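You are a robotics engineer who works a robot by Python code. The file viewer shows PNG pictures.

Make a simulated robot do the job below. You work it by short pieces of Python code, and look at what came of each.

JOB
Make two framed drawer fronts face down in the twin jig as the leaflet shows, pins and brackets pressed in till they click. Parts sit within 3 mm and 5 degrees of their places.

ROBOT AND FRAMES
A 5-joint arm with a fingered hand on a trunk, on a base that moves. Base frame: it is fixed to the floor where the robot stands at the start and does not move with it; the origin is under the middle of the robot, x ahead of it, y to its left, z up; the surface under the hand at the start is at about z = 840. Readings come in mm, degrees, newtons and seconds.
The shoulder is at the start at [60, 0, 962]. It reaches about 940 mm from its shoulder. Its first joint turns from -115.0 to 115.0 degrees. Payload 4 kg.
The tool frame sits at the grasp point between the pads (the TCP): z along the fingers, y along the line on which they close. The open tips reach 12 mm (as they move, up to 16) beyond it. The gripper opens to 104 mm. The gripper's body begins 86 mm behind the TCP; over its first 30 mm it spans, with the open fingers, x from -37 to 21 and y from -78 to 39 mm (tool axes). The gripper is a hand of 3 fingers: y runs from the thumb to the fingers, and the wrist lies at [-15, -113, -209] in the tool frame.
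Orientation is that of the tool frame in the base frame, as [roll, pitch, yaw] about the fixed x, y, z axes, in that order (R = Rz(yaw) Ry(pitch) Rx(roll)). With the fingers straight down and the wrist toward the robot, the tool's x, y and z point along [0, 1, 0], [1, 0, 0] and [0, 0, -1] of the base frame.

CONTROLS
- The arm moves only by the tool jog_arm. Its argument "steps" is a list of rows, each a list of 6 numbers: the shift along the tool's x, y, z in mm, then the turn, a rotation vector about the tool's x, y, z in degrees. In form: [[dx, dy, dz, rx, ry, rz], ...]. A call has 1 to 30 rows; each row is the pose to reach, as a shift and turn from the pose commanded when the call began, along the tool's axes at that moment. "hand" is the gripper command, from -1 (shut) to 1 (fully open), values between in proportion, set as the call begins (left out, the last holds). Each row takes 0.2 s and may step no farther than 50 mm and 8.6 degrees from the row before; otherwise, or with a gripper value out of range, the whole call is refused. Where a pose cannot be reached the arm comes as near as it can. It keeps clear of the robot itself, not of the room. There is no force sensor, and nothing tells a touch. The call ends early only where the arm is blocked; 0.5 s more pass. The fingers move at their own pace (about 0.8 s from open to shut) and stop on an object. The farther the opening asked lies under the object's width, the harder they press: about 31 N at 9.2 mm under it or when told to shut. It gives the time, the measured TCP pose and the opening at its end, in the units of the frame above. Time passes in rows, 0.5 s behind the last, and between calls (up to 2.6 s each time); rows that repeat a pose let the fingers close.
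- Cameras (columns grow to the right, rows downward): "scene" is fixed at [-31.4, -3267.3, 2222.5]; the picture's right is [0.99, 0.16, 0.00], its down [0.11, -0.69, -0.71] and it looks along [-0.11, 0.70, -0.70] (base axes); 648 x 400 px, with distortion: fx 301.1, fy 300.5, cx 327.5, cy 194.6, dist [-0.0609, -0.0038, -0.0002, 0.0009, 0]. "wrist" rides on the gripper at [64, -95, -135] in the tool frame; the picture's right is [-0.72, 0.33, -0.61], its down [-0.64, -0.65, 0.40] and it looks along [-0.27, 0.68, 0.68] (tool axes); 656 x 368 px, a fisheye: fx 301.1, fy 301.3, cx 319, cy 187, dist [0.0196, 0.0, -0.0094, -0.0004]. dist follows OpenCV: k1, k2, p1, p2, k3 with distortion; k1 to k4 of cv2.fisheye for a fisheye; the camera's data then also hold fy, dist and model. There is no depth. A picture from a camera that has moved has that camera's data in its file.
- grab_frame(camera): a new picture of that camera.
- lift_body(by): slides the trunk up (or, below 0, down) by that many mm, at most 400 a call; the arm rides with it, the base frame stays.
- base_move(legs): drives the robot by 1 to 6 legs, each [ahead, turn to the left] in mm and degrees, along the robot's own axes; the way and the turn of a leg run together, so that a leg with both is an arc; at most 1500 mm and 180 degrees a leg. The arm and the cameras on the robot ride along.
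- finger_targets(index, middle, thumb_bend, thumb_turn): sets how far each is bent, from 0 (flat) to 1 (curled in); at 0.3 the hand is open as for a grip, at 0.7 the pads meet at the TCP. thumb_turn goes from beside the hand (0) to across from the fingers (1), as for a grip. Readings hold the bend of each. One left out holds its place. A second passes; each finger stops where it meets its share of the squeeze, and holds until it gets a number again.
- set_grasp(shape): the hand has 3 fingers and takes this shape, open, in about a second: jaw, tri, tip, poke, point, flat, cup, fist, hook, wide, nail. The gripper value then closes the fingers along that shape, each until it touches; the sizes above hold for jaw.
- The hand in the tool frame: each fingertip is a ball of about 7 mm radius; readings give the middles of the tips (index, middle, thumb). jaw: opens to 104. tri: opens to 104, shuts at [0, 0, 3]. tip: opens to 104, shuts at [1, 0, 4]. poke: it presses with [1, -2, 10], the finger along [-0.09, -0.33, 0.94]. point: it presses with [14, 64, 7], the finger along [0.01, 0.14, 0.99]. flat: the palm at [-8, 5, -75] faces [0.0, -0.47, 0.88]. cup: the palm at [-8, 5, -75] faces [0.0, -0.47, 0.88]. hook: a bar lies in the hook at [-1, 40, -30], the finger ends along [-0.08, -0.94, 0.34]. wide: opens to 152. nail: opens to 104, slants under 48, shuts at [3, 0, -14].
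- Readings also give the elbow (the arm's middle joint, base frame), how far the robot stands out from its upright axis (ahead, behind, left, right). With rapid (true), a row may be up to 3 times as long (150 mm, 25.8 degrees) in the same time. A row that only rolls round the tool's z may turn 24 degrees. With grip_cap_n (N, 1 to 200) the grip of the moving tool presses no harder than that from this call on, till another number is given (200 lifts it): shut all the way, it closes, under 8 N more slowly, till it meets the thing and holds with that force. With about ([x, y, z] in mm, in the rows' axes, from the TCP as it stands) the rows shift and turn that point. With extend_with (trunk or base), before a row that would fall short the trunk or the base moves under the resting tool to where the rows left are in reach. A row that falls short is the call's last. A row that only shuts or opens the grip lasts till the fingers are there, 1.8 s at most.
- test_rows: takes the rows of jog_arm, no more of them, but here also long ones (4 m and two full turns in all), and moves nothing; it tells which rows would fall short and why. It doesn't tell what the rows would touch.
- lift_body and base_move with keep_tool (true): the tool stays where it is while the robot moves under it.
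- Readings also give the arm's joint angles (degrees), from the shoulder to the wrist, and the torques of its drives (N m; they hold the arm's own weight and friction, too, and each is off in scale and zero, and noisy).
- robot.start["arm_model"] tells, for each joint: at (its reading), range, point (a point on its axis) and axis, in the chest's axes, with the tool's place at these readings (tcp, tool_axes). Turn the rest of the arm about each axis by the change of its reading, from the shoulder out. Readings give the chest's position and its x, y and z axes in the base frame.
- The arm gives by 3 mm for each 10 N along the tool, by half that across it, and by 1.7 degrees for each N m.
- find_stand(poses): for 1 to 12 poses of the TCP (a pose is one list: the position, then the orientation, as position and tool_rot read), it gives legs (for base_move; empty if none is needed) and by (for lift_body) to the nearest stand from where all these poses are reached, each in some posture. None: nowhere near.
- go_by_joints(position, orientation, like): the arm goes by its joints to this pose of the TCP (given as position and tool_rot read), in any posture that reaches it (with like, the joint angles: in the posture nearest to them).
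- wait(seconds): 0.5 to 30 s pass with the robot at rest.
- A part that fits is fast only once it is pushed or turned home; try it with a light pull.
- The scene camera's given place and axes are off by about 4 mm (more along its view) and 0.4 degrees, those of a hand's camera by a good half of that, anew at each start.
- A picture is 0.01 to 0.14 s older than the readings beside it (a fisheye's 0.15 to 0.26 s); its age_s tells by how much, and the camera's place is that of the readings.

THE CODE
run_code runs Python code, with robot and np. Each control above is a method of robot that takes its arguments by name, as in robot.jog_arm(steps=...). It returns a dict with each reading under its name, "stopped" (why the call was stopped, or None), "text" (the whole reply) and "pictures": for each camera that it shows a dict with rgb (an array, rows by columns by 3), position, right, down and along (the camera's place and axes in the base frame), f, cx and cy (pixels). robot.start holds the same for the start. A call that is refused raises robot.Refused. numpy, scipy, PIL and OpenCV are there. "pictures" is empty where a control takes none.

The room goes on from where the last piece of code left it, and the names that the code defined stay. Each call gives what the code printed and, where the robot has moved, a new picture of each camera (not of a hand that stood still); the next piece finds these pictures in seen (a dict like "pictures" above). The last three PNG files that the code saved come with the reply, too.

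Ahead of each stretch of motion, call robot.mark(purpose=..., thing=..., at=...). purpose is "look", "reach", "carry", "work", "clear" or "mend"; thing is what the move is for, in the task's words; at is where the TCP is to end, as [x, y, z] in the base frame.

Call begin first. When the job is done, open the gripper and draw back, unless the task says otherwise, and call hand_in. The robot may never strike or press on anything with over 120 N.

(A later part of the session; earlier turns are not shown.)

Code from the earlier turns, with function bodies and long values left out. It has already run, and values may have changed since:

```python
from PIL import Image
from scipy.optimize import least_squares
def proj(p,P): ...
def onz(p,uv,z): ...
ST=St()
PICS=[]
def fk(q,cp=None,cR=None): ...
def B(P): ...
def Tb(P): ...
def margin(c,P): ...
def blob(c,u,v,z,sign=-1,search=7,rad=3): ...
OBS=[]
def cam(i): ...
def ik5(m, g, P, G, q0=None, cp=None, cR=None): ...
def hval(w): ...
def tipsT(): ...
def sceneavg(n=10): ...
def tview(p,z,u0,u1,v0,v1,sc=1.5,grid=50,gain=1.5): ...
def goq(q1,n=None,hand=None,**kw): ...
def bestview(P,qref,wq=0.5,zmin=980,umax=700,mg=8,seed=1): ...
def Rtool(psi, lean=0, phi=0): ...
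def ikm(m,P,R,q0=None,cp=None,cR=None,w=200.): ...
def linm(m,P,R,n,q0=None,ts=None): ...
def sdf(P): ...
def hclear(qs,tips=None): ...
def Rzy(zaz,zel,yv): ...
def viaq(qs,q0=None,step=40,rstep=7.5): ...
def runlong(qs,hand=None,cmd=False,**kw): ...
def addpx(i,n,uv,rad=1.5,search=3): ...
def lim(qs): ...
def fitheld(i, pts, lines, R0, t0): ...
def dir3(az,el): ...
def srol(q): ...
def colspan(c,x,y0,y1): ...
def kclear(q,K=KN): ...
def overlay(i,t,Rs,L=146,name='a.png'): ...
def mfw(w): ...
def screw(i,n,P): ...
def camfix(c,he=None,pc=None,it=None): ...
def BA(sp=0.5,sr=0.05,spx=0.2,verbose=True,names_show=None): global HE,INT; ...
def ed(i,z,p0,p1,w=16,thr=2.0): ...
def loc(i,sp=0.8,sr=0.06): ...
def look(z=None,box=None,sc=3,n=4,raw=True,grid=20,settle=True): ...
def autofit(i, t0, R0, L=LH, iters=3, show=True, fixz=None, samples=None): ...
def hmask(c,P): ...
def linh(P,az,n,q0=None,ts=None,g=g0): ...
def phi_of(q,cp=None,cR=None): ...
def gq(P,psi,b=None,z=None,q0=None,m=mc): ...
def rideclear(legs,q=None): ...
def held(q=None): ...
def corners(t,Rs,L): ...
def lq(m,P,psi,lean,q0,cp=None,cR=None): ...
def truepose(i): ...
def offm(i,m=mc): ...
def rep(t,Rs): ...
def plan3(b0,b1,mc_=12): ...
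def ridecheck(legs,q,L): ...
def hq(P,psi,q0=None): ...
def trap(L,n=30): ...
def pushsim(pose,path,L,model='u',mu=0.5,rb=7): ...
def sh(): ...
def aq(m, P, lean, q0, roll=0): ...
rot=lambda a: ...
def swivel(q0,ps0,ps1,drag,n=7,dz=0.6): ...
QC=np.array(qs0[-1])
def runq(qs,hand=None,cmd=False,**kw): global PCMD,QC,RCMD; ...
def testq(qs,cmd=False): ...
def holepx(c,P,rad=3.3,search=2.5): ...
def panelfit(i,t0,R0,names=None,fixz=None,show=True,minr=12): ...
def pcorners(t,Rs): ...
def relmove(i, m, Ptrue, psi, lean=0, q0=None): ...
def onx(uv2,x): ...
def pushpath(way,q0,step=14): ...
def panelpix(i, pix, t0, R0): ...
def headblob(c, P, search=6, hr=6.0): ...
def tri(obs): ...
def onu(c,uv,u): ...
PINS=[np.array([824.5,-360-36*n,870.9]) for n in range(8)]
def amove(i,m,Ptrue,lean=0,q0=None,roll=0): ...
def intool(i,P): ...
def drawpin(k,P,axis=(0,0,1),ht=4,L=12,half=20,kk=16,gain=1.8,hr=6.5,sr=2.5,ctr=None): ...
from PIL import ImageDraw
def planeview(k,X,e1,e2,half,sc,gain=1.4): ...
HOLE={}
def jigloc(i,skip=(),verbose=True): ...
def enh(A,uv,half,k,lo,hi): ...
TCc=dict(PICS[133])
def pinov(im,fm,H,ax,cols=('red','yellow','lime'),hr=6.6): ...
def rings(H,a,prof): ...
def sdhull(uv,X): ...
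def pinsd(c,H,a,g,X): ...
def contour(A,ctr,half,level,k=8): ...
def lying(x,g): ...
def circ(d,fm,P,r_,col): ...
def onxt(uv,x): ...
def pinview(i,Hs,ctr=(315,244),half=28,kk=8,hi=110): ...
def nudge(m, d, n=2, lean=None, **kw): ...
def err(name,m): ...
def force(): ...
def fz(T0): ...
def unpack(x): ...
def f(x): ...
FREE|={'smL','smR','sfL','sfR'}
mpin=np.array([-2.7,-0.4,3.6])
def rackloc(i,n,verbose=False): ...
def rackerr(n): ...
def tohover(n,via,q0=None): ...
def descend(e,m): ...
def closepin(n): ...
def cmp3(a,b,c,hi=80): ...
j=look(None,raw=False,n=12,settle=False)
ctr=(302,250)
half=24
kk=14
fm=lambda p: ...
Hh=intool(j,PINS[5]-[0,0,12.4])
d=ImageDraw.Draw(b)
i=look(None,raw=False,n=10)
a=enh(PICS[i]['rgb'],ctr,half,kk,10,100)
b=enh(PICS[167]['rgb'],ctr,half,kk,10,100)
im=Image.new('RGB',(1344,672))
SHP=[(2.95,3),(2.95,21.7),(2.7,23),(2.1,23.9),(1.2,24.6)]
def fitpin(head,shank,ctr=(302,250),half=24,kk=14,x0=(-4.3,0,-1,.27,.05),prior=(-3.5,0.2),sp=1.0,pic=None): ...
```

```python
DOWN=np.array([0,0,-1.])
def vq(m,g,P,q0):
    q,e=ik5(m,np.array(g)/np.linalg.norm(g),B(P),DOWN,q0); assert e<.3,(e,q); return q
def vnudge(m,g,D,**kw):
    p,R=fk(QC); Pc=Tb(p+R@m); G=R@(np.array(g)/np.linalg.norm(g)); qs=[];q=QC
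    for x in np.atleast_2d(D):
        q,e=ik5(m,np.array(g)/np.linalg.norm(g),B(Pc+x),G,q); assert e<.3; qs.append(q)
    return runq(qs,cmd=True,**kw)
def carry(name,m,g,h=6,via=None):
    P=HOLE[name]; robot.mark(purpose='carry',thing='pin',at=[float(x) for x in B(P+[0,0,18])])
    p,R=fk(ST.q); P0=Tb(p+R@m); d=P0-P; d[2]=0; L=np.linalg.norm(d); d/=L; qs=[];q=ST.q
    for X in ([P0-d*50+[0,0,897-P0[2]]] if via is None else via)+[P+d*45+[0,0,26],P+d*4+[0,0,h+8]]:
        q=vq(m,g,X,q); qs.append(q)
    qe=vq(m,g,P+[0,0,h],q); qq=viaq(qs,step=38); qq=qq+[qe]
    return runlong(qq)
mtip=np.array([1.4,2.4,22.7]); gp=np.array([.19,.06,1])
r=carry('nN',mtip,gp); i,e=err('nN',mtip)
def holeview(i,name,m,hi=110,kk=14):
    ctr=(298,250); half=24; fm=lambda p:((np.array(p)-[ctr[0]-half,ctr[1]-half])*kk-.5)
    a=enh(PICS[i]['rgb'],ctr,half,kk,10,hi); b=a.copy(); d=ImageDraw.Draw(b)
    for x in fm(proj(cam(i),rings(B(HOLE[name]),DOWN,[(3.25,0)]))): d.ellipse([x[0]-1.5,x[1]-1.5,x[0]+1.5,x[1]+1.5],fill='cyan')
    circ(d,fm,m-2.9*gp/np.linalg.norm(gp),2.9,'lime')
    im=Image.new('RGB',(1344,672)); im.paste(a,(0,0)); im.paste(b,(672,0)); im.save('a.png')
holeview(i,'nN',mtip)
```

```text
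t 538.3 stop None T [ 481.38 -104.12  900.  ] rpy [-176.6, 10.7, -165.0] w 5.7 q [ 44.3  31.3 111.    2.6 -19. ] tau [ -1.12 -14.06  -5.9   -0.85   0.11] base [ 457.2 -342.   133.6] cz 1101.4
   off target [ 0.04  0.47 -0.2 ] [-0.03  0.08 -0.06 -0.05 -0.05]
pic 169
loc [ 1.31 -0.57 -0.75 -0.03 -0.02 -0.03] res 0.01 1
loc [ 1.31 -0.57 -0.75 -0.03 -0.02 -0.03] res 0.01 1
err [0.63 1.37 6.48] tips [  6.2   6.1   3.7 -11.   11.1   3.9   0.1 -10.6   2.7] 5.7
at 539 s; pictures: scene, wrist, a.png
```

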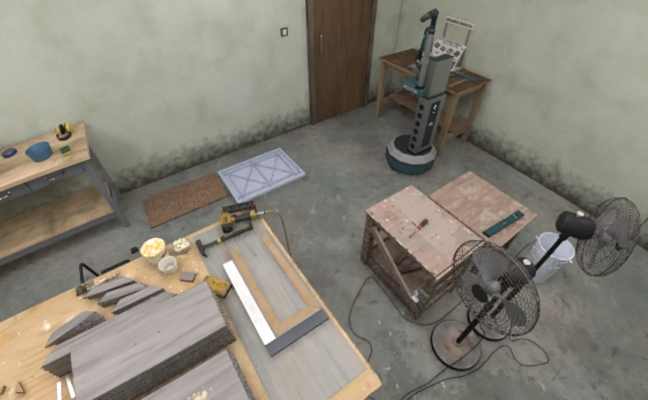

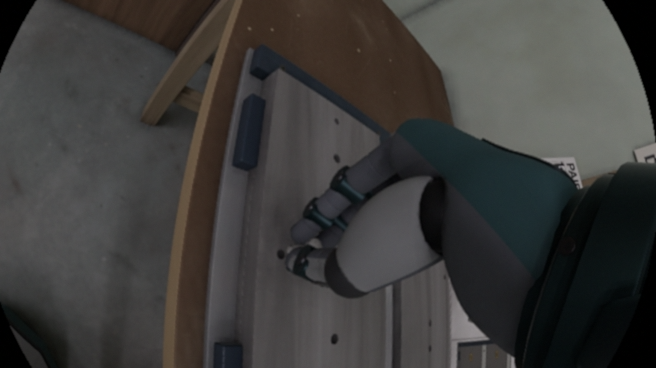

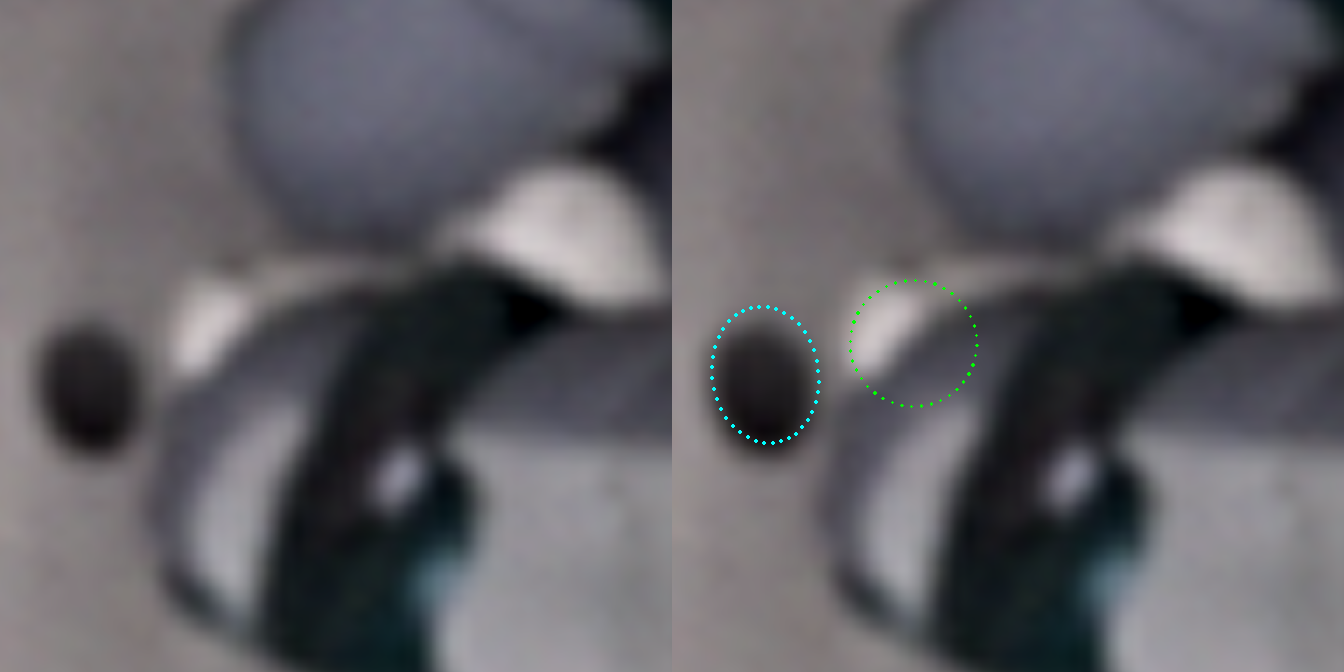

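```python
def jigloc(i,skip=(),verbose=True,force=(),thr=8):
    for it in range(2):
        c=cam(i); OBS[:]=[o for o in OBS if not(o[0]==i)]; out={}
        for n in sorted(FREE):
            P=HOLE[n]
            if n in skip or (margin(c,B(P)[None])[0]<3 and n not in force): continue
            if np.linalg.norm(B(P)-c['position'])>330: continue
            b=blob(c,P[0],P[1],P[2],-1,4 if it==0 else 2,4 if n[1]=='b' else 3)
            if b is not None and b[2]>thr and np.isfinite(b[0]).all(): OBS.append((i,'h'+n,b[0],None)); out[n]=(b[1]-P[:2]).round(2).tolist()
        loc(i,2,.15)
    if verbose: print(out)
    return out
for n in('nN','nL','nb1','nb3','nb2'): print(n,proj(cam(i),B(HOLE[n])),margin(cam(i),B(HOLE[n])[None]),blob(cam(i),*HOLE[n],-1,3,3))
jigloc(i,force=['nN','nb3','nL']); p,R=truepose(i); e=Tb(p+R@mtip)-HOLE['nN']; print(e); holeview(i,'nN',mtip)
```

```text
nN [280.74 252.8 ] [31.17] (array([280.48, 254.27]), array([ 483.05, -106.47]), np.float32(16.76726))
nL [336.26 120.94] [27.4] (array([336.26, 120.93]), array([537.87,  24.7 ]), np.float32(14.689869))
nb1 [336.29 157.67] [-1.] (array([336.16, 158.19]), array([537.79, -14.9 ]), np.float32(19.088215))
nb3 [334.04 337.14] [-69.1] (array([333.76, 339.26]), array([ 538.09, -165.98]), np.float32(23.961123))
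nb2 [336.17 191.65] [-18.18] (array([333.03, 186.74]), array([534.01, -43.11]), np.float32(10.011522))
loc [ 1.11  1.1  -2.09  0.01 -0.09 -0.04] res 0.17 3
loc [ 1.11  1.09 -2.09  0.01 -0.09 -0.04] res 0.17 3
{'nL': [-0.08, 0.06], 'nN': [0.15, 0.02], 'nb3': [-0.14, -0.04]}
[1.84 2.62 5.3 ]
at 539 s; pictures: a.png
```

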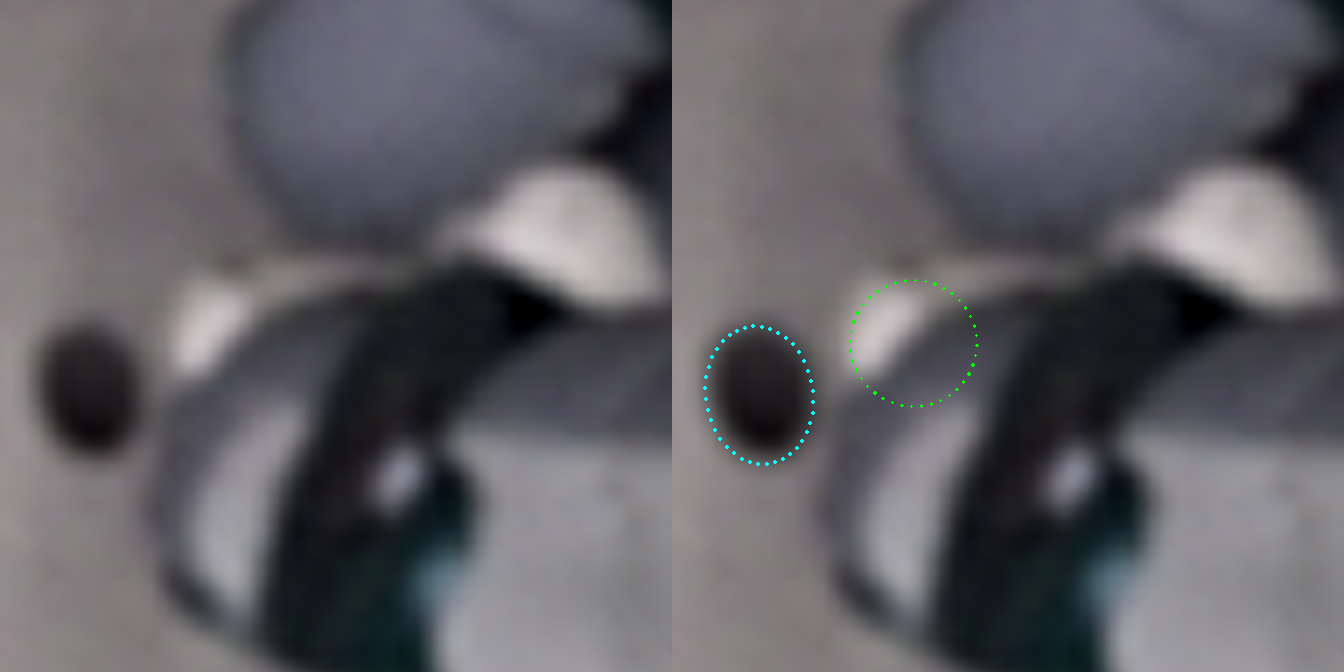

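```python
def err(name,m,force=(),skip=()):
    i=look(None,raw=False,n=4); jigloc(i,skip=skip,force=force,verbose=True); p,R=truepose(i); e=Tb(p+R@m)-HOLE[name]; print('err',e,'tips',ST.tips.ravel(),ST.w); return i,e
mtip=mtip+[0.15,0.25,0]
e=Tb(p+R@mtip)-HOLE['nN']
r=vnudge(mtip,gp,[[-e[0]*.8,-e[1]*.8,-1.5],[-e[0]*.8,-e[1]*.8,-3.5]])
i,e=err('nN',mtip,force=['nb3','nL','nb1'],skip=['nN']); holeview(i,'nN',mtip)
```

```text
t 539.5 stop None T [ 479.37 -106.34  896.9 ] rpy [-176.6, 10.8, -165.0] w 5.7 q [ 44.4  31.4 111.6   1.8 -19.1] tau [ -0.25 -14.29  -5.85  -0.86   0.04] base [ 457.2 -342.   133.6] cz 1101.4
   off target [ 0.78  0.58 -0.08] [ 0.01  0.06 -0.06 -0.13 -0.15]
pic 170
loc [ 2.43  1.48 -0.32 -0.   -0.04  0.04] res 0.25 3
loc [ 2.43  1.48 -0.32 -0.   -0.04  0.04] res 0.25 3
{'nL': [0.13, -0.13], 'nb1': [-0.1, 0.21], 'nb3': [-0.02, -0.04]}
err [ 1.17 -0.2   2.12] tips [  6.2   6.1   3.7 -11.   11.1   3.9   0.1 -10.6   2.7] 5.7
at 540 s; pictures: scene, wrist, a.png
```

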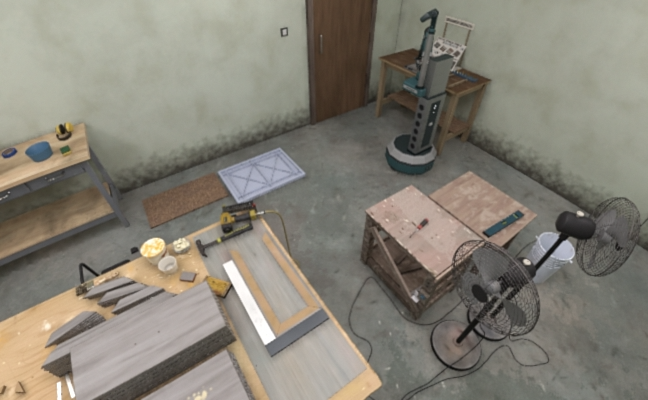

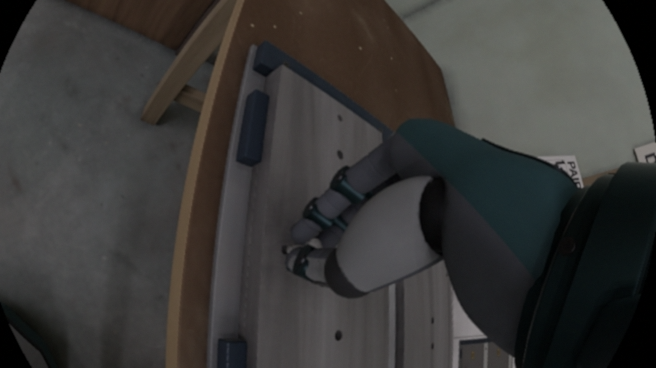

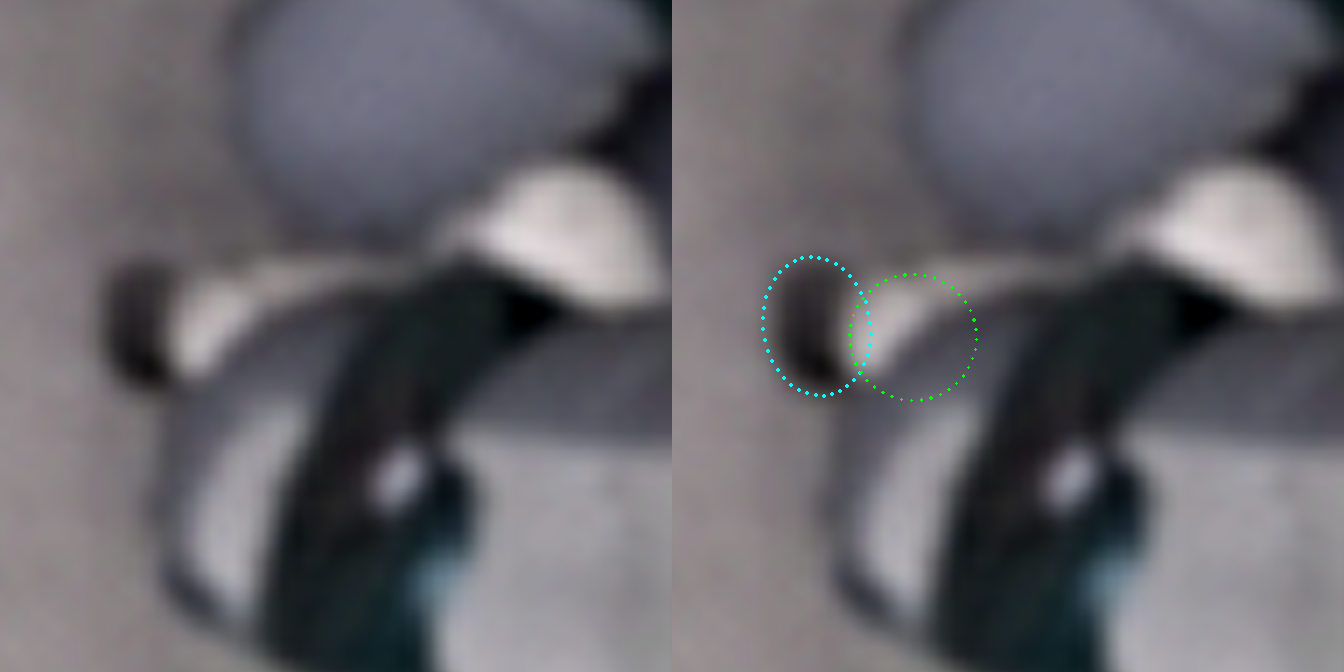

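```python
r=vnudge(mtip,gp,[[-.9,.2,-1.5],[-.9,.2,-4],[-.9,.2,-6.5],[-.9,.2,-9]])
i,e=err('nN',mtip,force=['nb3','nL','nb1'],skip=['nN']); holeview(i,'nN',mtip)
```

```text
t 541.2 stop None T [ 478.09 -106.22  889.1 ] rpy [-176.6, 10.7, -165.0] w 4.4 q [ 44.3  32.5 111.7   0.8 -19. ] tau [ -0.62 -14.09  -5.24  -0.63   0.08] base [ 457.2 -342.   133.6] cz 1101.4
   off target [-0.07  0.11 -0.26] [-0.01  0.08 -0.09  0.07 -0.05]
pic 171
loc [ 1.58  0.01 -1.71 -0.01  0.    0.02] res 0.39 3
loc [ 1.58  0.   -1.7  -0.01  0.    0.02] res 0.39 3
{'nL': [0.18, -0.19], 'nb1': [-0.18, 0.31], 'nb3': [0.03, -0.03]}
err [-0.83  0.25 -6.05] tips [  5.8   4.7   3.6 -11.   11.    3.5   0.5  -8.3   3.1] 4.6
at 542 s; pictures: scene, wrist, a.png
```

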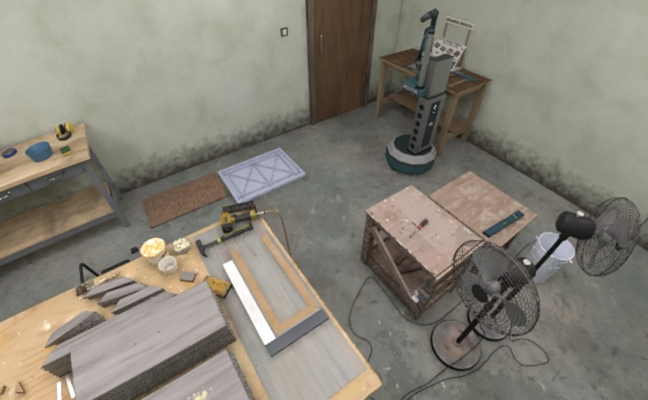

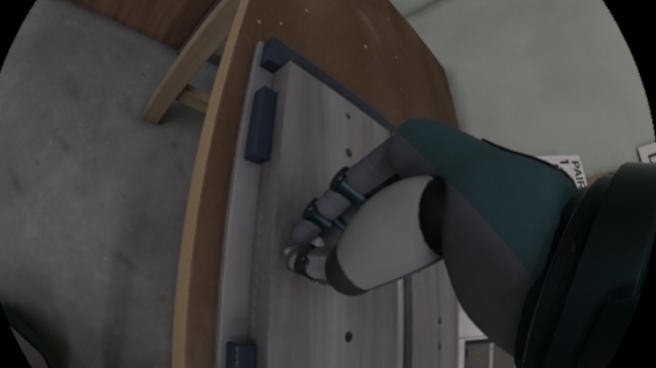

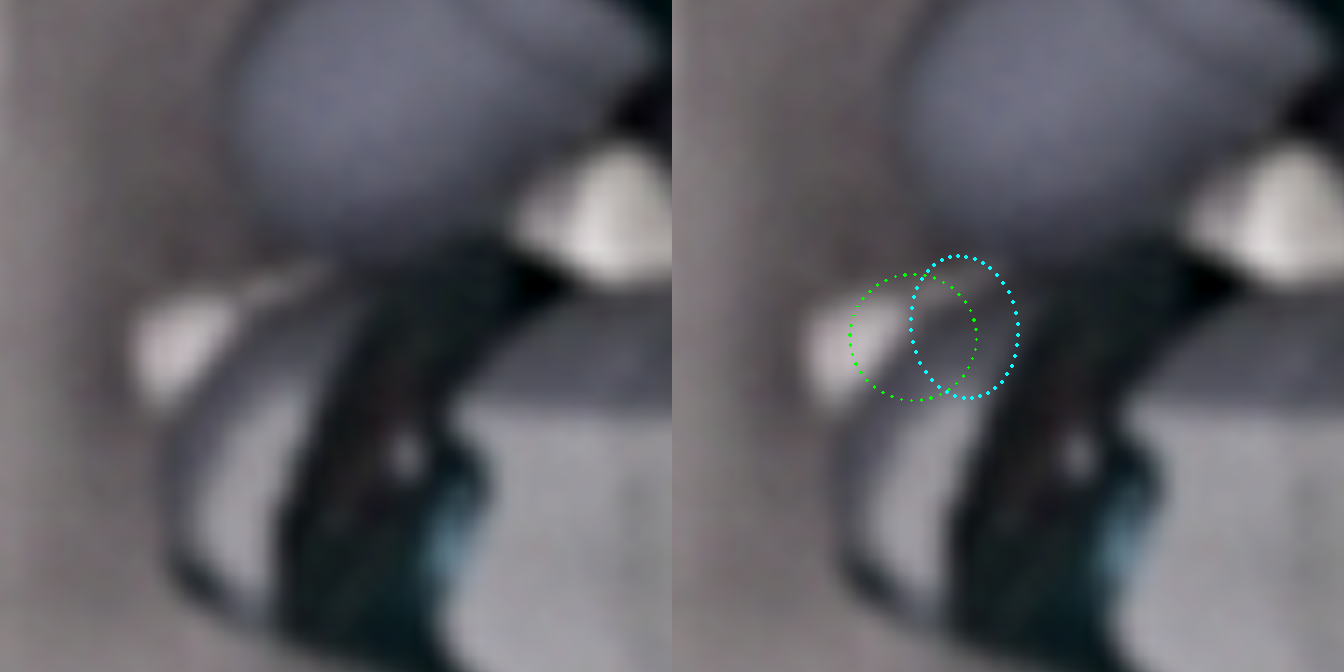

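```python
j=look(None,raw=False,n=12,settle=False); jigloc(j,force=['nb3','nL','nb1'],skip=['nN'])
ctr=(305,250); half=28; kk=16
enh(PICS[j]['rgb'],ctr,half,kk,10,110).save('a.png')
uv=(np.array([195,360.])+.5)/14+[298-24,250-24]
Tc=Tb(onz(cam(j),uv,871.2+2.9))[0]; print(Tc-HOLE['nN'],intool(j,Tc)); print(ST.tips)
p,R=truepose(j); print(R.T@DOWN,Tb(cam(j)['position'])-HOLE['nN'],Tb(p+ST.tips@R.T)-HOLE['nN'])
```

```text
pic 172
loc [ 1.59  0.02 -1.71 -0.01  0.    0.03] res 0.39 3
loc [ 1.59  0.02 -1.71 -0.01  0.    0.02] res 0.39 3
{'nL': [0.17, -0.19], 'nb1': [-0.16, 0.31], 'nb3': [0.02, -0.03]}
[-8.09 -2.96  2.93] [ 4.59 -4.24 13.36]
[[  5.8   4.7   3.6]
 [-11.   11.    3.5]
 [  0.5  -8.3   3.1]]
[0.19 0.06 0.98] [-124.93  -31.96  143.63] [[-6.04  6.76 11.76]
 [11.49  4.25 14.64]
 [-7.96 -6.98 13.99]]
at 542 s; pictures: a.png
```

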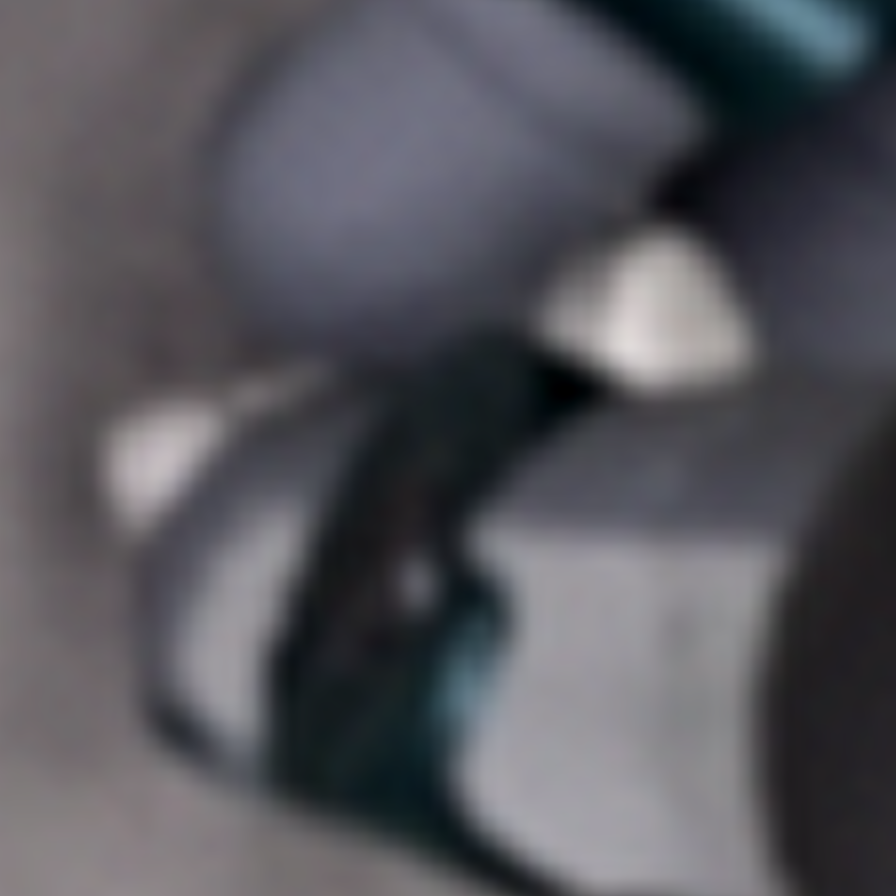

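```python
def fitpin2(head,shank,ctr,half,kk,x0,Tball=None,prior=None,sp=1.5,pic=None,side=()):
    g=lambda P:(np.array(P,float)+.5)/kk+[ctr[0]-half,ctr[1]-half]
    def f(x):
        a=np.array([x[3],x[4],1.]); a/=np.linalg.norm(a)
        r=[sdhull(proj(TCc,rings(x[:3],a,[(6.65,0.2)])),g(head))/.4,sdhull(proj(TCc,rings(x[:3],a,SHP)),g(shank))/.3]
        if len(side): r.append(sdhull(proj(TCc,rings(x[:3],a,[(6.65,0.2),(6.65,3)])),g(side))/.4)
        if Tball is not None: r.append([(x[:3]+21.8*a-Tball[0])@Tball[1]/.2])
        if prior is not None: r.append(((x[:3]+1.5*a)[:2]-prior)/sp)
        return np.concatenate(r)
    rr=least_squares(f,x0); x=rr.x; a=np.array([x[3],x[4],1.]); a/=np.linalg.norm(a); C=np.linalg.inv(rr.jac.T@rr.jac)
    print('head',x[:3],'axis',a,'tilt %.1f'%np.degrees(np.arccos(a[2])),'tip',x[:3]+24.7*a,'sd',np.sqrt(np.diag(C)),'res',rr.fun.round(1))
    if pic is not None:
        fm=lambda p:((np.array(p)-[ctr[0]-half,ctr[1]-half])*kk-.5)
        im=pinov(enh(PICS[pic]['rgb'],ctr,half,kk,10,110),fm,x[:3],a); circ(ImageDraw.Draw(im),fm,x[:3]+21.8*a,2.9,'cyan'); im.save('a.png')
    return x[:3],a
Hp,ap=fitpin2([(608,330),(625,260),(665,228),(715,260),(755,345)],[(320,362),(250,385),(180,398),(125,412),(100,450),(110,505)],ctr,half,kk,(-4,1,-5,.4,-.25),Tball=(intool(j,Tc),R.T@DOWN),pic=j,side=[(540,310)])
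for P in ST.tips:
    d=P-Hp; h=d@ap; rad=np.linalg.norm(d-h*ap); print('ball: depth %.1f radial %.1f  to rim %.1f to shank %.1f'%(h,rad,np.hypot(max(h-3,0),rad-6.65),rad-2.95))
```

```text
head [-3.8  -0.28 -6.32] axis [ 0.41 -0.16  0.9 ] tilt 26.4 tip [ 6.44 -4.25 15.8 ] sd [0.18 0.34 0.25 0.01 0.02] res [-0.  -0.1 -0.6 -0.2  0.4  2.2 -0.6 -1.4  0.1  0.4 -0.3  0.2 -0. ]
ball: depth 12.1 radial 8.4  to rim 9.2 to shank 5.4
ball: depth 4.0 radial 16.1  to rim 9.5 to shank 13.2
ball: depth 11.5 radial 6.2  to rim 8.5 to shank 3.3
at 542 s; pictures: a.png
```

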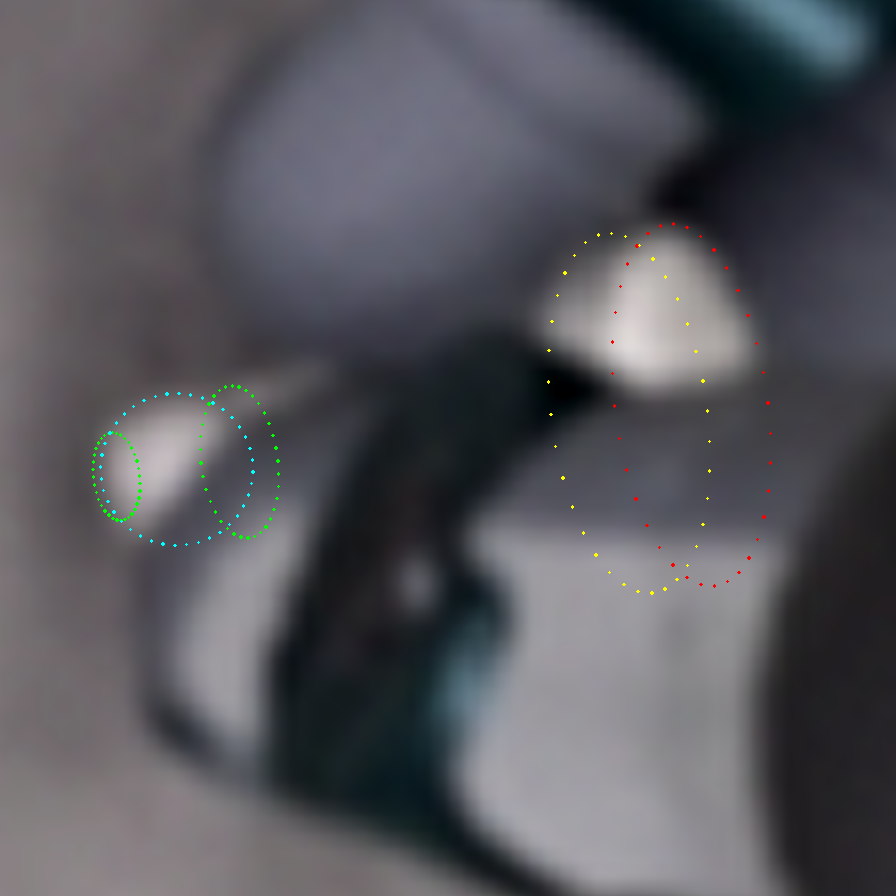

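```python
robot.mark(purpose='mend',thing='pin',at=[float(x) for x in B(HOLE['nN']+[0,0,18])])
mtip=np.array([6.3,-4.0,16.1]); gp=np.array([.41,-.14,.9])
def vmove(i,m,g,Ptrue,q0=None,Gt=DOWN):
    p,R=truepose(i); p0,R0=fk(PICS[i]['q']); d=Tb(p+R@m-p0-R0@m); g=np.array(g)/np.linalg.norm(g)
    q,e=ik5(m,g,B(np.array(Ptrue)-d),R0@R.T@Gt,ST.q if q0 is None else q0); assert e<.3; return q
p,R=truepose(j); Pt=Tb(p+R@mtip)
q1=vmove(j,mtip,gp,Pt+[0,0,3],Gt=R@(gp/np.linalg.norm(gp))); q2=vmove(j,mtip,gp,HOLE['nN']+[0,0,3.5],q1); print(q2)
r=runq([q1]+viaq([q2],q1,step=6,rstep=5))
i,e=err('nN',mtip,force=['nb3','nL','nb1'],skip=['nN']); holeview(i,'nN',mtip)
```

```text
[ 43.56  31.44 121.88 -23.93 -32.13]
t 543.6 stop None T [ 480.75 -104.62  891.9 ] rpy [171.2, 24.3, -158.1] w 4.7 q [ 43.6  31.5 122.1 -24.2 -32.2] tau [ -0.93 -14.07  -4.92  -1.06   0.1 ] base [ 457.2 -342.   133.6] cz 1101.4
   off target [-0.39 -1.07 -1.28] [ 0.04  0.06  0.22 -0.27 -0.07]
pic 173
loc [-0.57  0.61 -1.05 -0.    0.02 -0.01] res 0.05 3
loc [-0.56  0.59 -1.05 -0.    0.02 -0.01] res 0.05 3
{'nL': [-0.03, 0.04], 'nb1': [-0.0, -0.04], 'nb3': [0.02, 0.01]}
err [ 0.18 -0.04  3.7 ] tips [  5.8   4.7   3.6 -11.   11.    3.5   0.5  -8.3   3.1] 4.7
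at 544 s; pictures: scene, wrist, a.png
```

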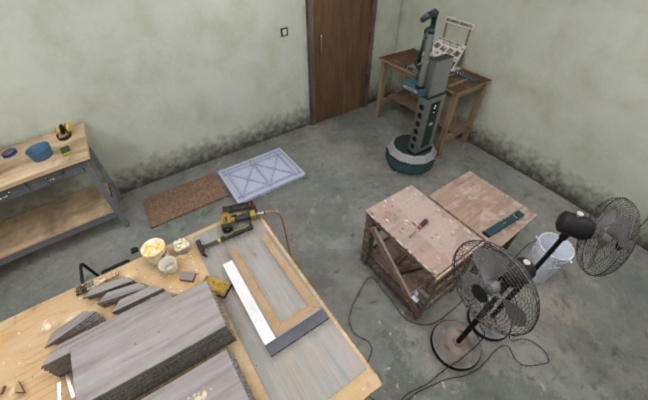

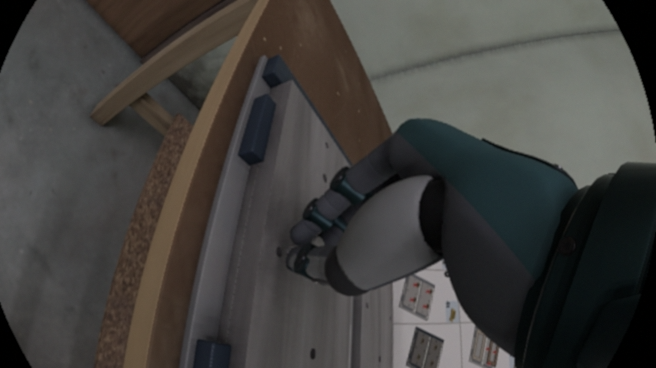

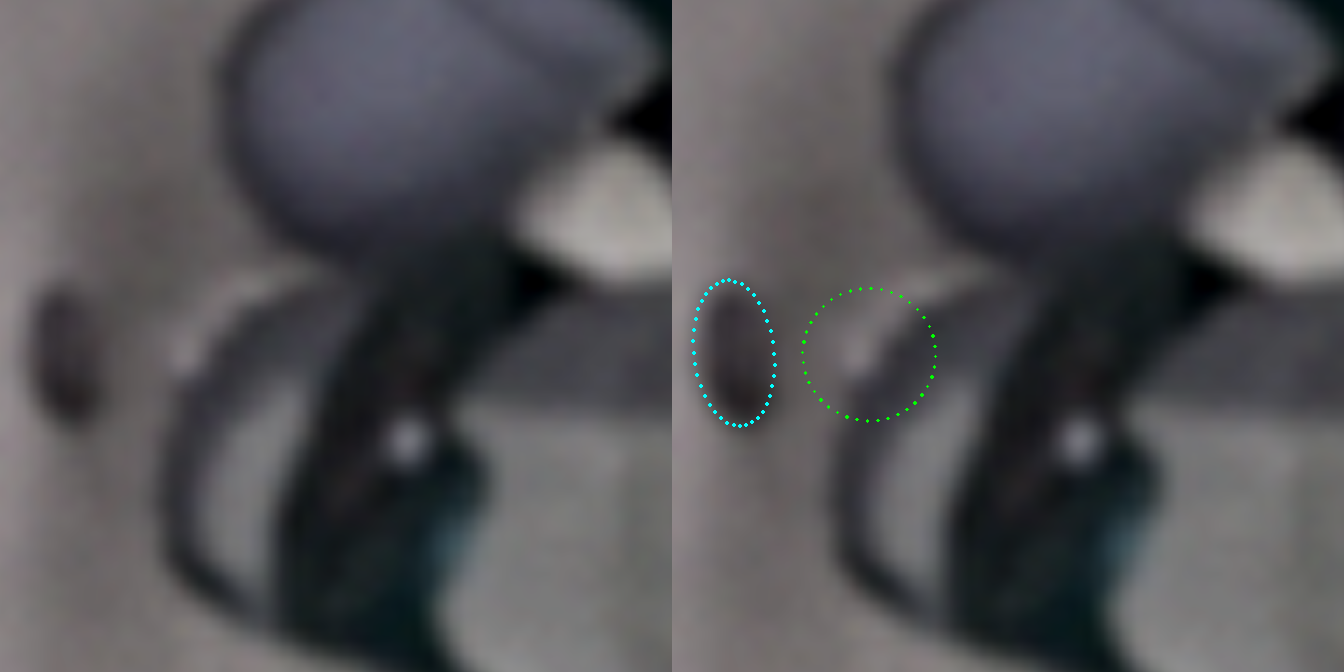

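```python
j=look(None,raw=False,n=14,settle=False); jigloc(j,force=['nb3','nL','nb1'],skip=['nN']); print(ST.tips,ST.w)
im=Image.new('RGB',(1344,672)); im.paste(enh(PICS[j]['rgb'],(305,250),28,12,25,75),(0,0)); im.paste(enh(PICS[172]['rgb'],(305,250),28,12,25,90),(672,0)); im.save('a.png')
```

```text
pic 174
loc [-0.54  0.62 -1.07 -0.    0.02 -0.01] res 0.04 3
loc [-0.54  0.6  -1.06 -0.    0.03 -0.01] res 0.04 3
{'nL': [-0.02, 0.03], 'nb1': [-0.0, -0.03], 'nb3': [0.02, 0.01]}
[[  5.8   4.7   3.6]
 [-11.   11.    3.5]
 [  0.5  -8.3   3.1]] 4.7
at 544 s; pictures: a.png
```

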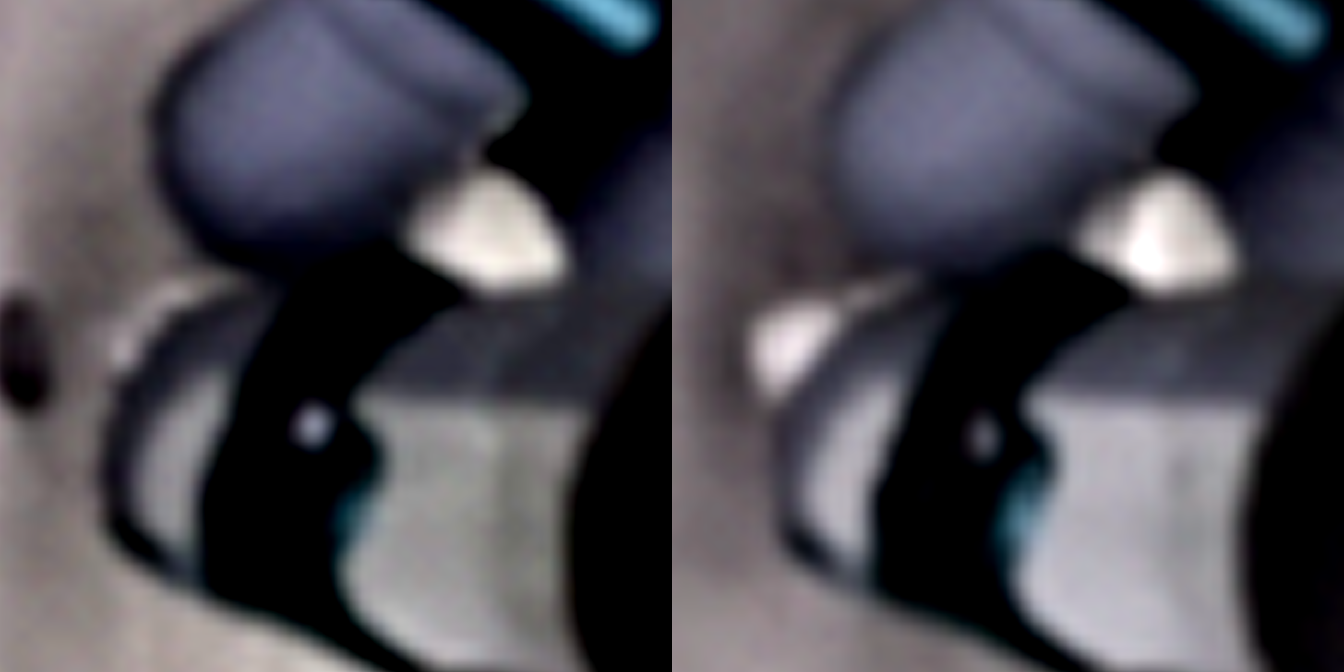

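```python
A=np.mean([robot.grab_frame(camera='wrist')['pictures']['wrist']['rgb'].astype(np.float32) for _ in range(16)],0)
L_=A.mean(2); print(L_[246:258,282:296].round(0))
ct=(290,251); hf=12; k_=28; fm=lambda p:((np.array(p)-[ct[0]-hf,ct[1]-hf])*k_-.5)
a=enh(A,ct,hf,k_,40,62); b=enh(np.dstack([A[...,0]-A[...,1]]*3),ct,hf,k_,-1,5)
for x in(a,b): circ(ImageDraw.Draw(x),fm,mtip-2.9*gp/np.linalg.norm(gp),2.9,'lime')
im=Image.new('RGB',(1344,672)); im.paste(a,(0,0)); im.paste(b,(672,0)); im.save('a.png')
```

```text
[[41. 40. 40. 41. 41. 42. 44. 46. 49. 51. 52. 48. 44. 41.]
 [39. 39. 39. 40. 41. 43. 46. 49. 51. 52. 51. 46. 39. 33.]
 [38. 39. 40. 41. 43. 44. 48. 50. 49. 43. 38. 34. 31. 30.]
 [38. 40. 42. 44. 47. 49. 50. 49. 46. 36. 30. 29. 30. 31.]
 [38. 40. 43. 46. 49. 52. 51. 45. 38. 31. 29. 30. 31. 33.]
 [39. 41. 43. 46. 49. 54. 51. 40. 31. 29. 30. 31. 32. 33.]
 [39. 41. 43. 45. 48. 53. 48. 36. 29. 29. 31. 33. 34. 35.]
 [38. 41. 43. 44. 44. 43. 38. 31. 29. 30. 33. 37. 39. 40.]
 [38. 42. 43. 43. 41. 35. 30. 29. 29. 31. 36. 42. 45. 46.]
 [39. 42. 44. 44. 41. 33. 29. 29. 31. 35. 40. 46. 50. 48.]
 [42. 44. 46. 45. 40. 32. 29. 31. 35. 41. 46. 50. 52. 49.]
 [44. 45. 46. 43. 36. 30. 30. 33. 40. 47. 52. 53. 53. 47.]]
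at 544 s; pictures: a.png
```

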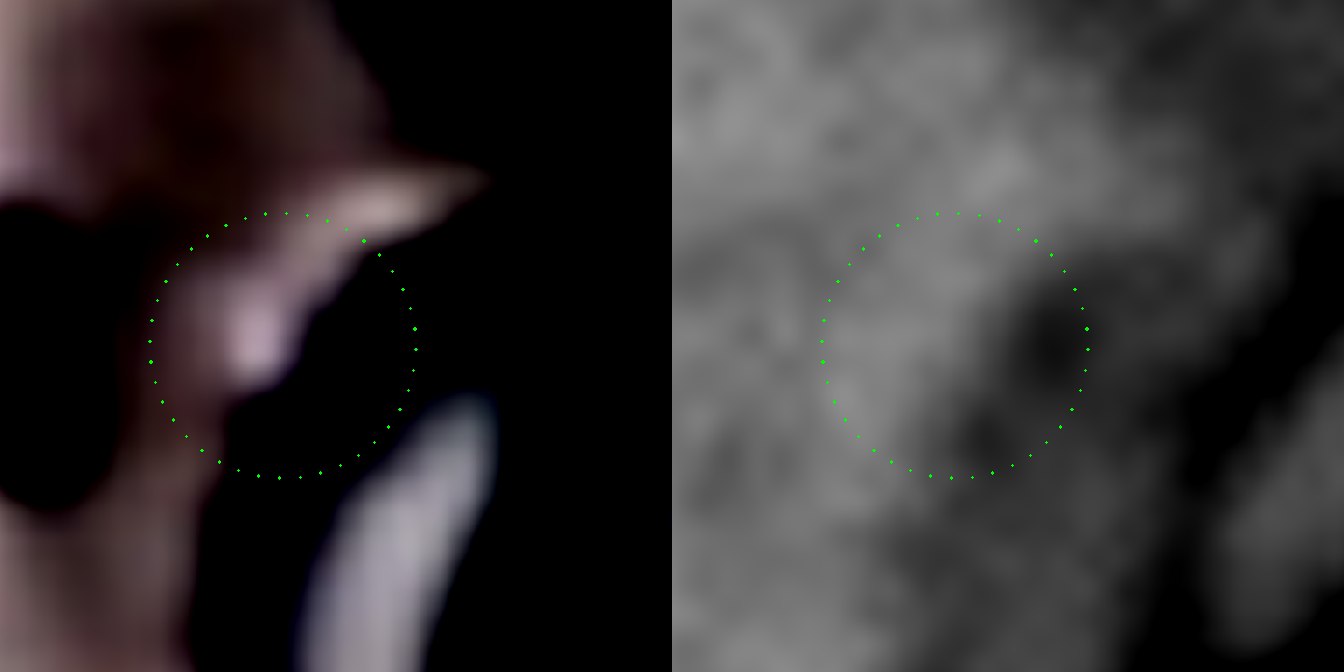

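```python
r=vnudge(mtip,gp,[[-.1,0,-2],[-.1,0,-4],[-.1,0,-5.5]])
i,e=err('nN',mtip,force=['nb3','nL','nb1'],skip=['nN']); holeview(i,'nN',mtip,hi=80)
```

```text
t 545.5 stop None T [ 482.31 -104.59  887.1 ] rpy [171.2, 24.3, -158.2] w 4.7 q [ 43.6  32.4 121.8 -24.8 -32.2] tau [ -0.4  -13.99  -5.21  -1.04   0.06] base [ 457.2 -342.   133.6] cz 1101.4
   off target [ 0.27 -0.34 -0.91] [ 0.05  0.14 -0.01 -0.12 -0.07]
pic 175
loc [-0.53  0.18 -0.5  -0.01  0.01  0.01] res 0.0 1
loc [-0.53  0.17 -0.5  -0.01  0.01  0.01] res 0.0 1
{'nb3': [0.01, 0.01]}
err [-0.2   0.5  -1.02] tips [  5.8   4.7   3.6 -11.   11.    3.5   0.5  -8.3   3.1] 4.7
at 546 s; pictures: scene, wrist, a.png
```

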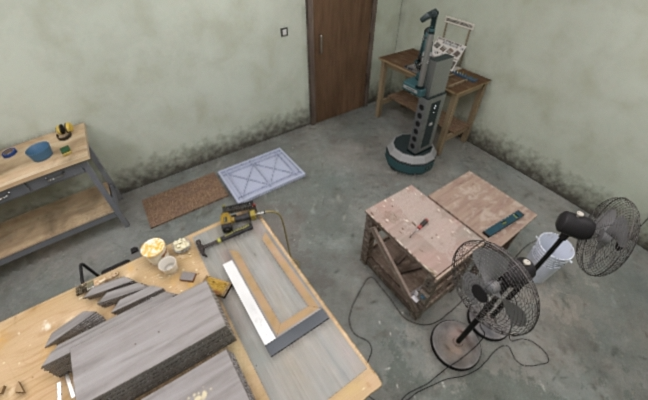

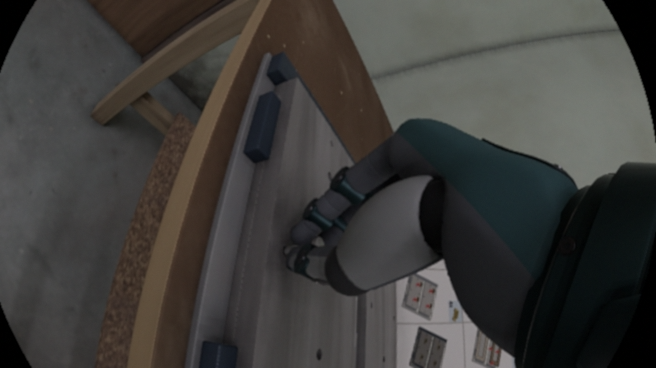

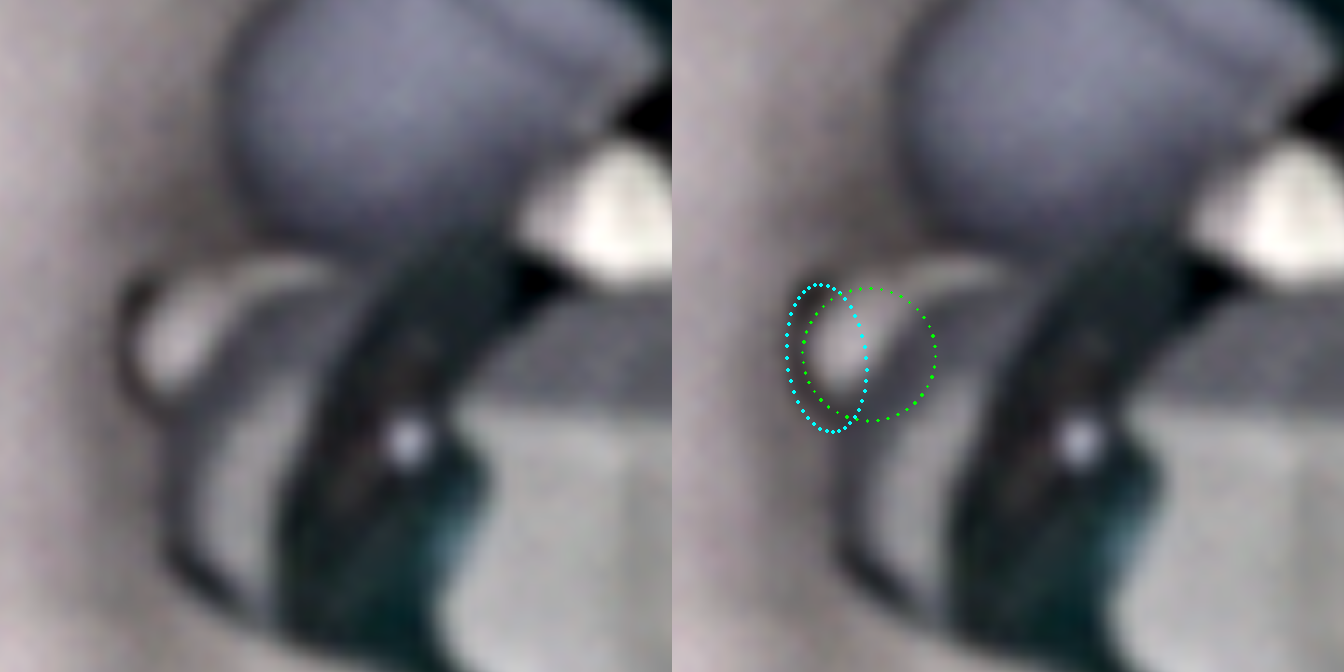

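```python
r=vnudge(mtip,gp,[[0,-.2,-1.5],[0,-.2,-3]])
i,e=err('nN',mtip,force=['nb3','nL'],skip=['nN']); holeview(i,'nN',mtip,hi=80)
```

```text
t 546.7 stop None T [ 482.02 -104.6   884.4 ] rpy [171.2, 24.3, -158.1] w 4.5 q [ 43.6  32.8 121.8 -25.3 -32.2] tau [ -0.46 -13.84  -5.11  -1.15   0.06] base [ 457.2 -342.   133.6] cz 1101.4
   off target [ 0.29 -0.12 -0.48] [ 0.03  0.1   0.02 -0.21 -0.07]
pic 176
loc [ 1.47  1.77 -0.19  0.03  0.01 -0.05] res 0.03 2
loc [ 1.47  1.77 -0.19  0.03  0.01 -0.05] res 0.03 2
{'nL': [-0.06, -0.01], 'nb3': [0.02, -0.01]}
err [ 1.5   0.09 -4.83] tips [  5.8   4.7   3.6 -11.   11.    3.5   0.5  -8.3   3.1] 4.5
at 547 s; pictures: scene, wrist, a.png
```

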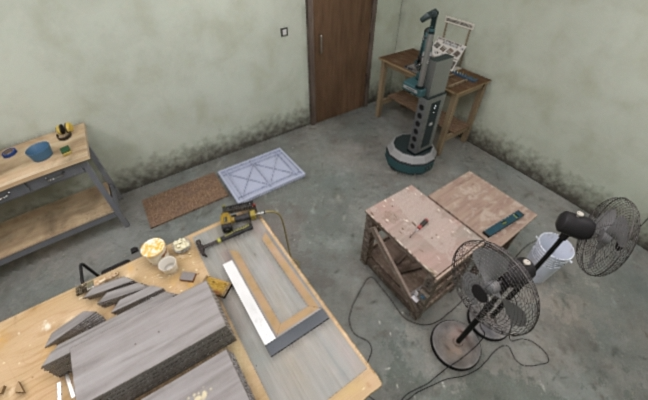

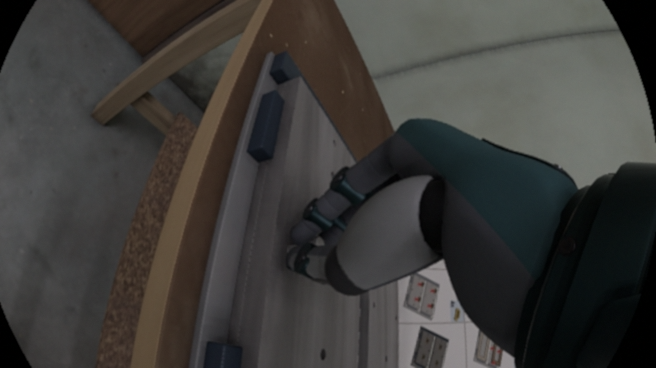

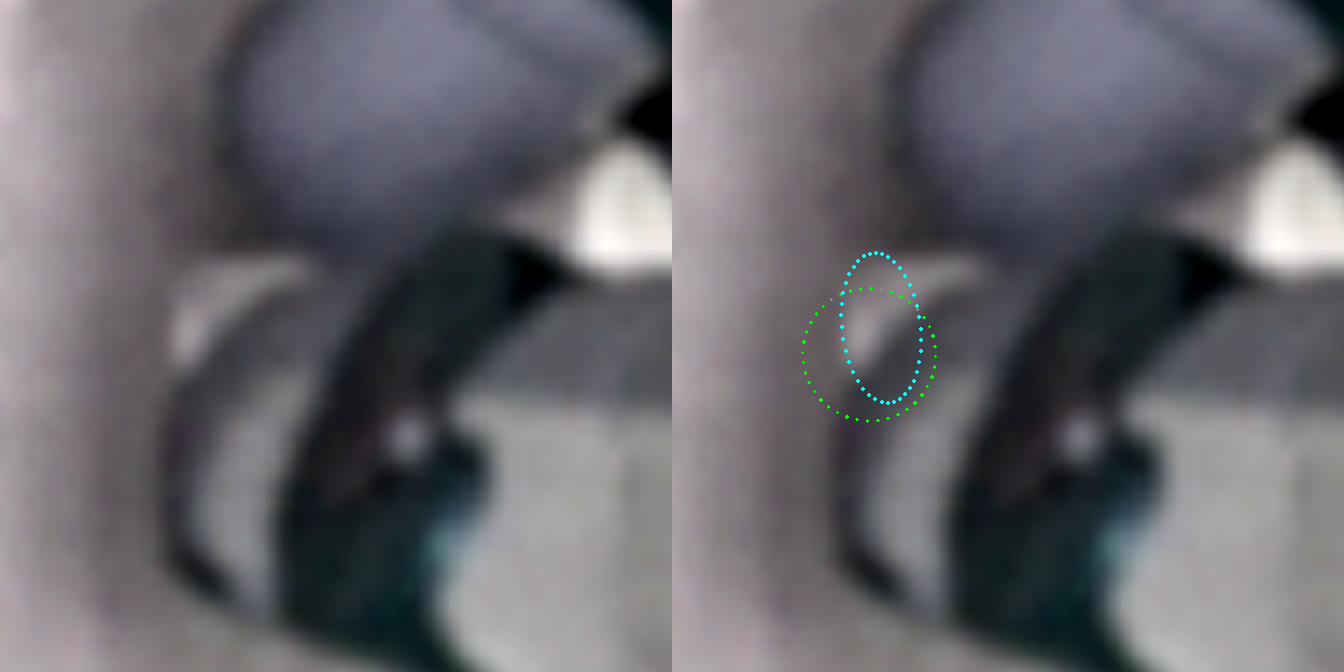

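```python
r=vnudge(mtip,gp,[[-.8,0,-1.5]])
r=vnudge(mtip,gp,[[0,0,0]],hand=hval(10))
i,e=err('nN',mtip,force=['nb3','nL'],skip=['nN']); holeview(i,'nN',mtip,hi=90)
drawpin(i,HOLE['nN']+[0,0,17],ht=3,L=17,sr=2.95,half=28,kk=12,hr=6.8,ctr=(305,250),gain=2.5).save('b.png')
```

```text
t 547.6 stop None T [ 481.74 -104.75  884.1 ] rpy [171.0, 24.3, -158.1] w 4.4 q [ 43.6  32.9 121.9 -25.4 -32.2] tau [ -0.3  -12.03  -4.55  -0.75   0.05] base [ 457.2 -342.   133.6] cz 1101.4
   off target [ 0.42 -0.95 -0.14] [ 0.09  0.02  0.04 -0.05 -0.07]
t 548.7 stop None T [ 482.24 -104.81  882.9 ] rpy [171.0, 24.3, -158.1] w 10.2 q [ 43.6  32.9 121.8 -25.5 -32.2] tau [ -0.2  -12.78  -3.82  -0.37   0.07] base [ 457.2 -342.   133.6] cz 1101.4
   off target [1.45 0.1  0.52] [ 0.09  0.02 -0.06 -0.15 -0.07]
pic 177
loc [ 0.11  1.02 -0.65 -0.04 -0.04  0.02] res 0.03 2
loc [ 0.11  0.99 -0.64 -0.04 -0.03  0.02] res 0.03 2
{'nL': [0.07, 0.07], 'nb3': [-0.03, 0.01]}
err [ 0.29  1.24 -5.17] tips [  5.6   8.    3.1 -10.6  10.8   4.1  -1.2 -11.6   1.9] 9.1
at 549 s; pictures: scene, wrist, a.png, b.png
```

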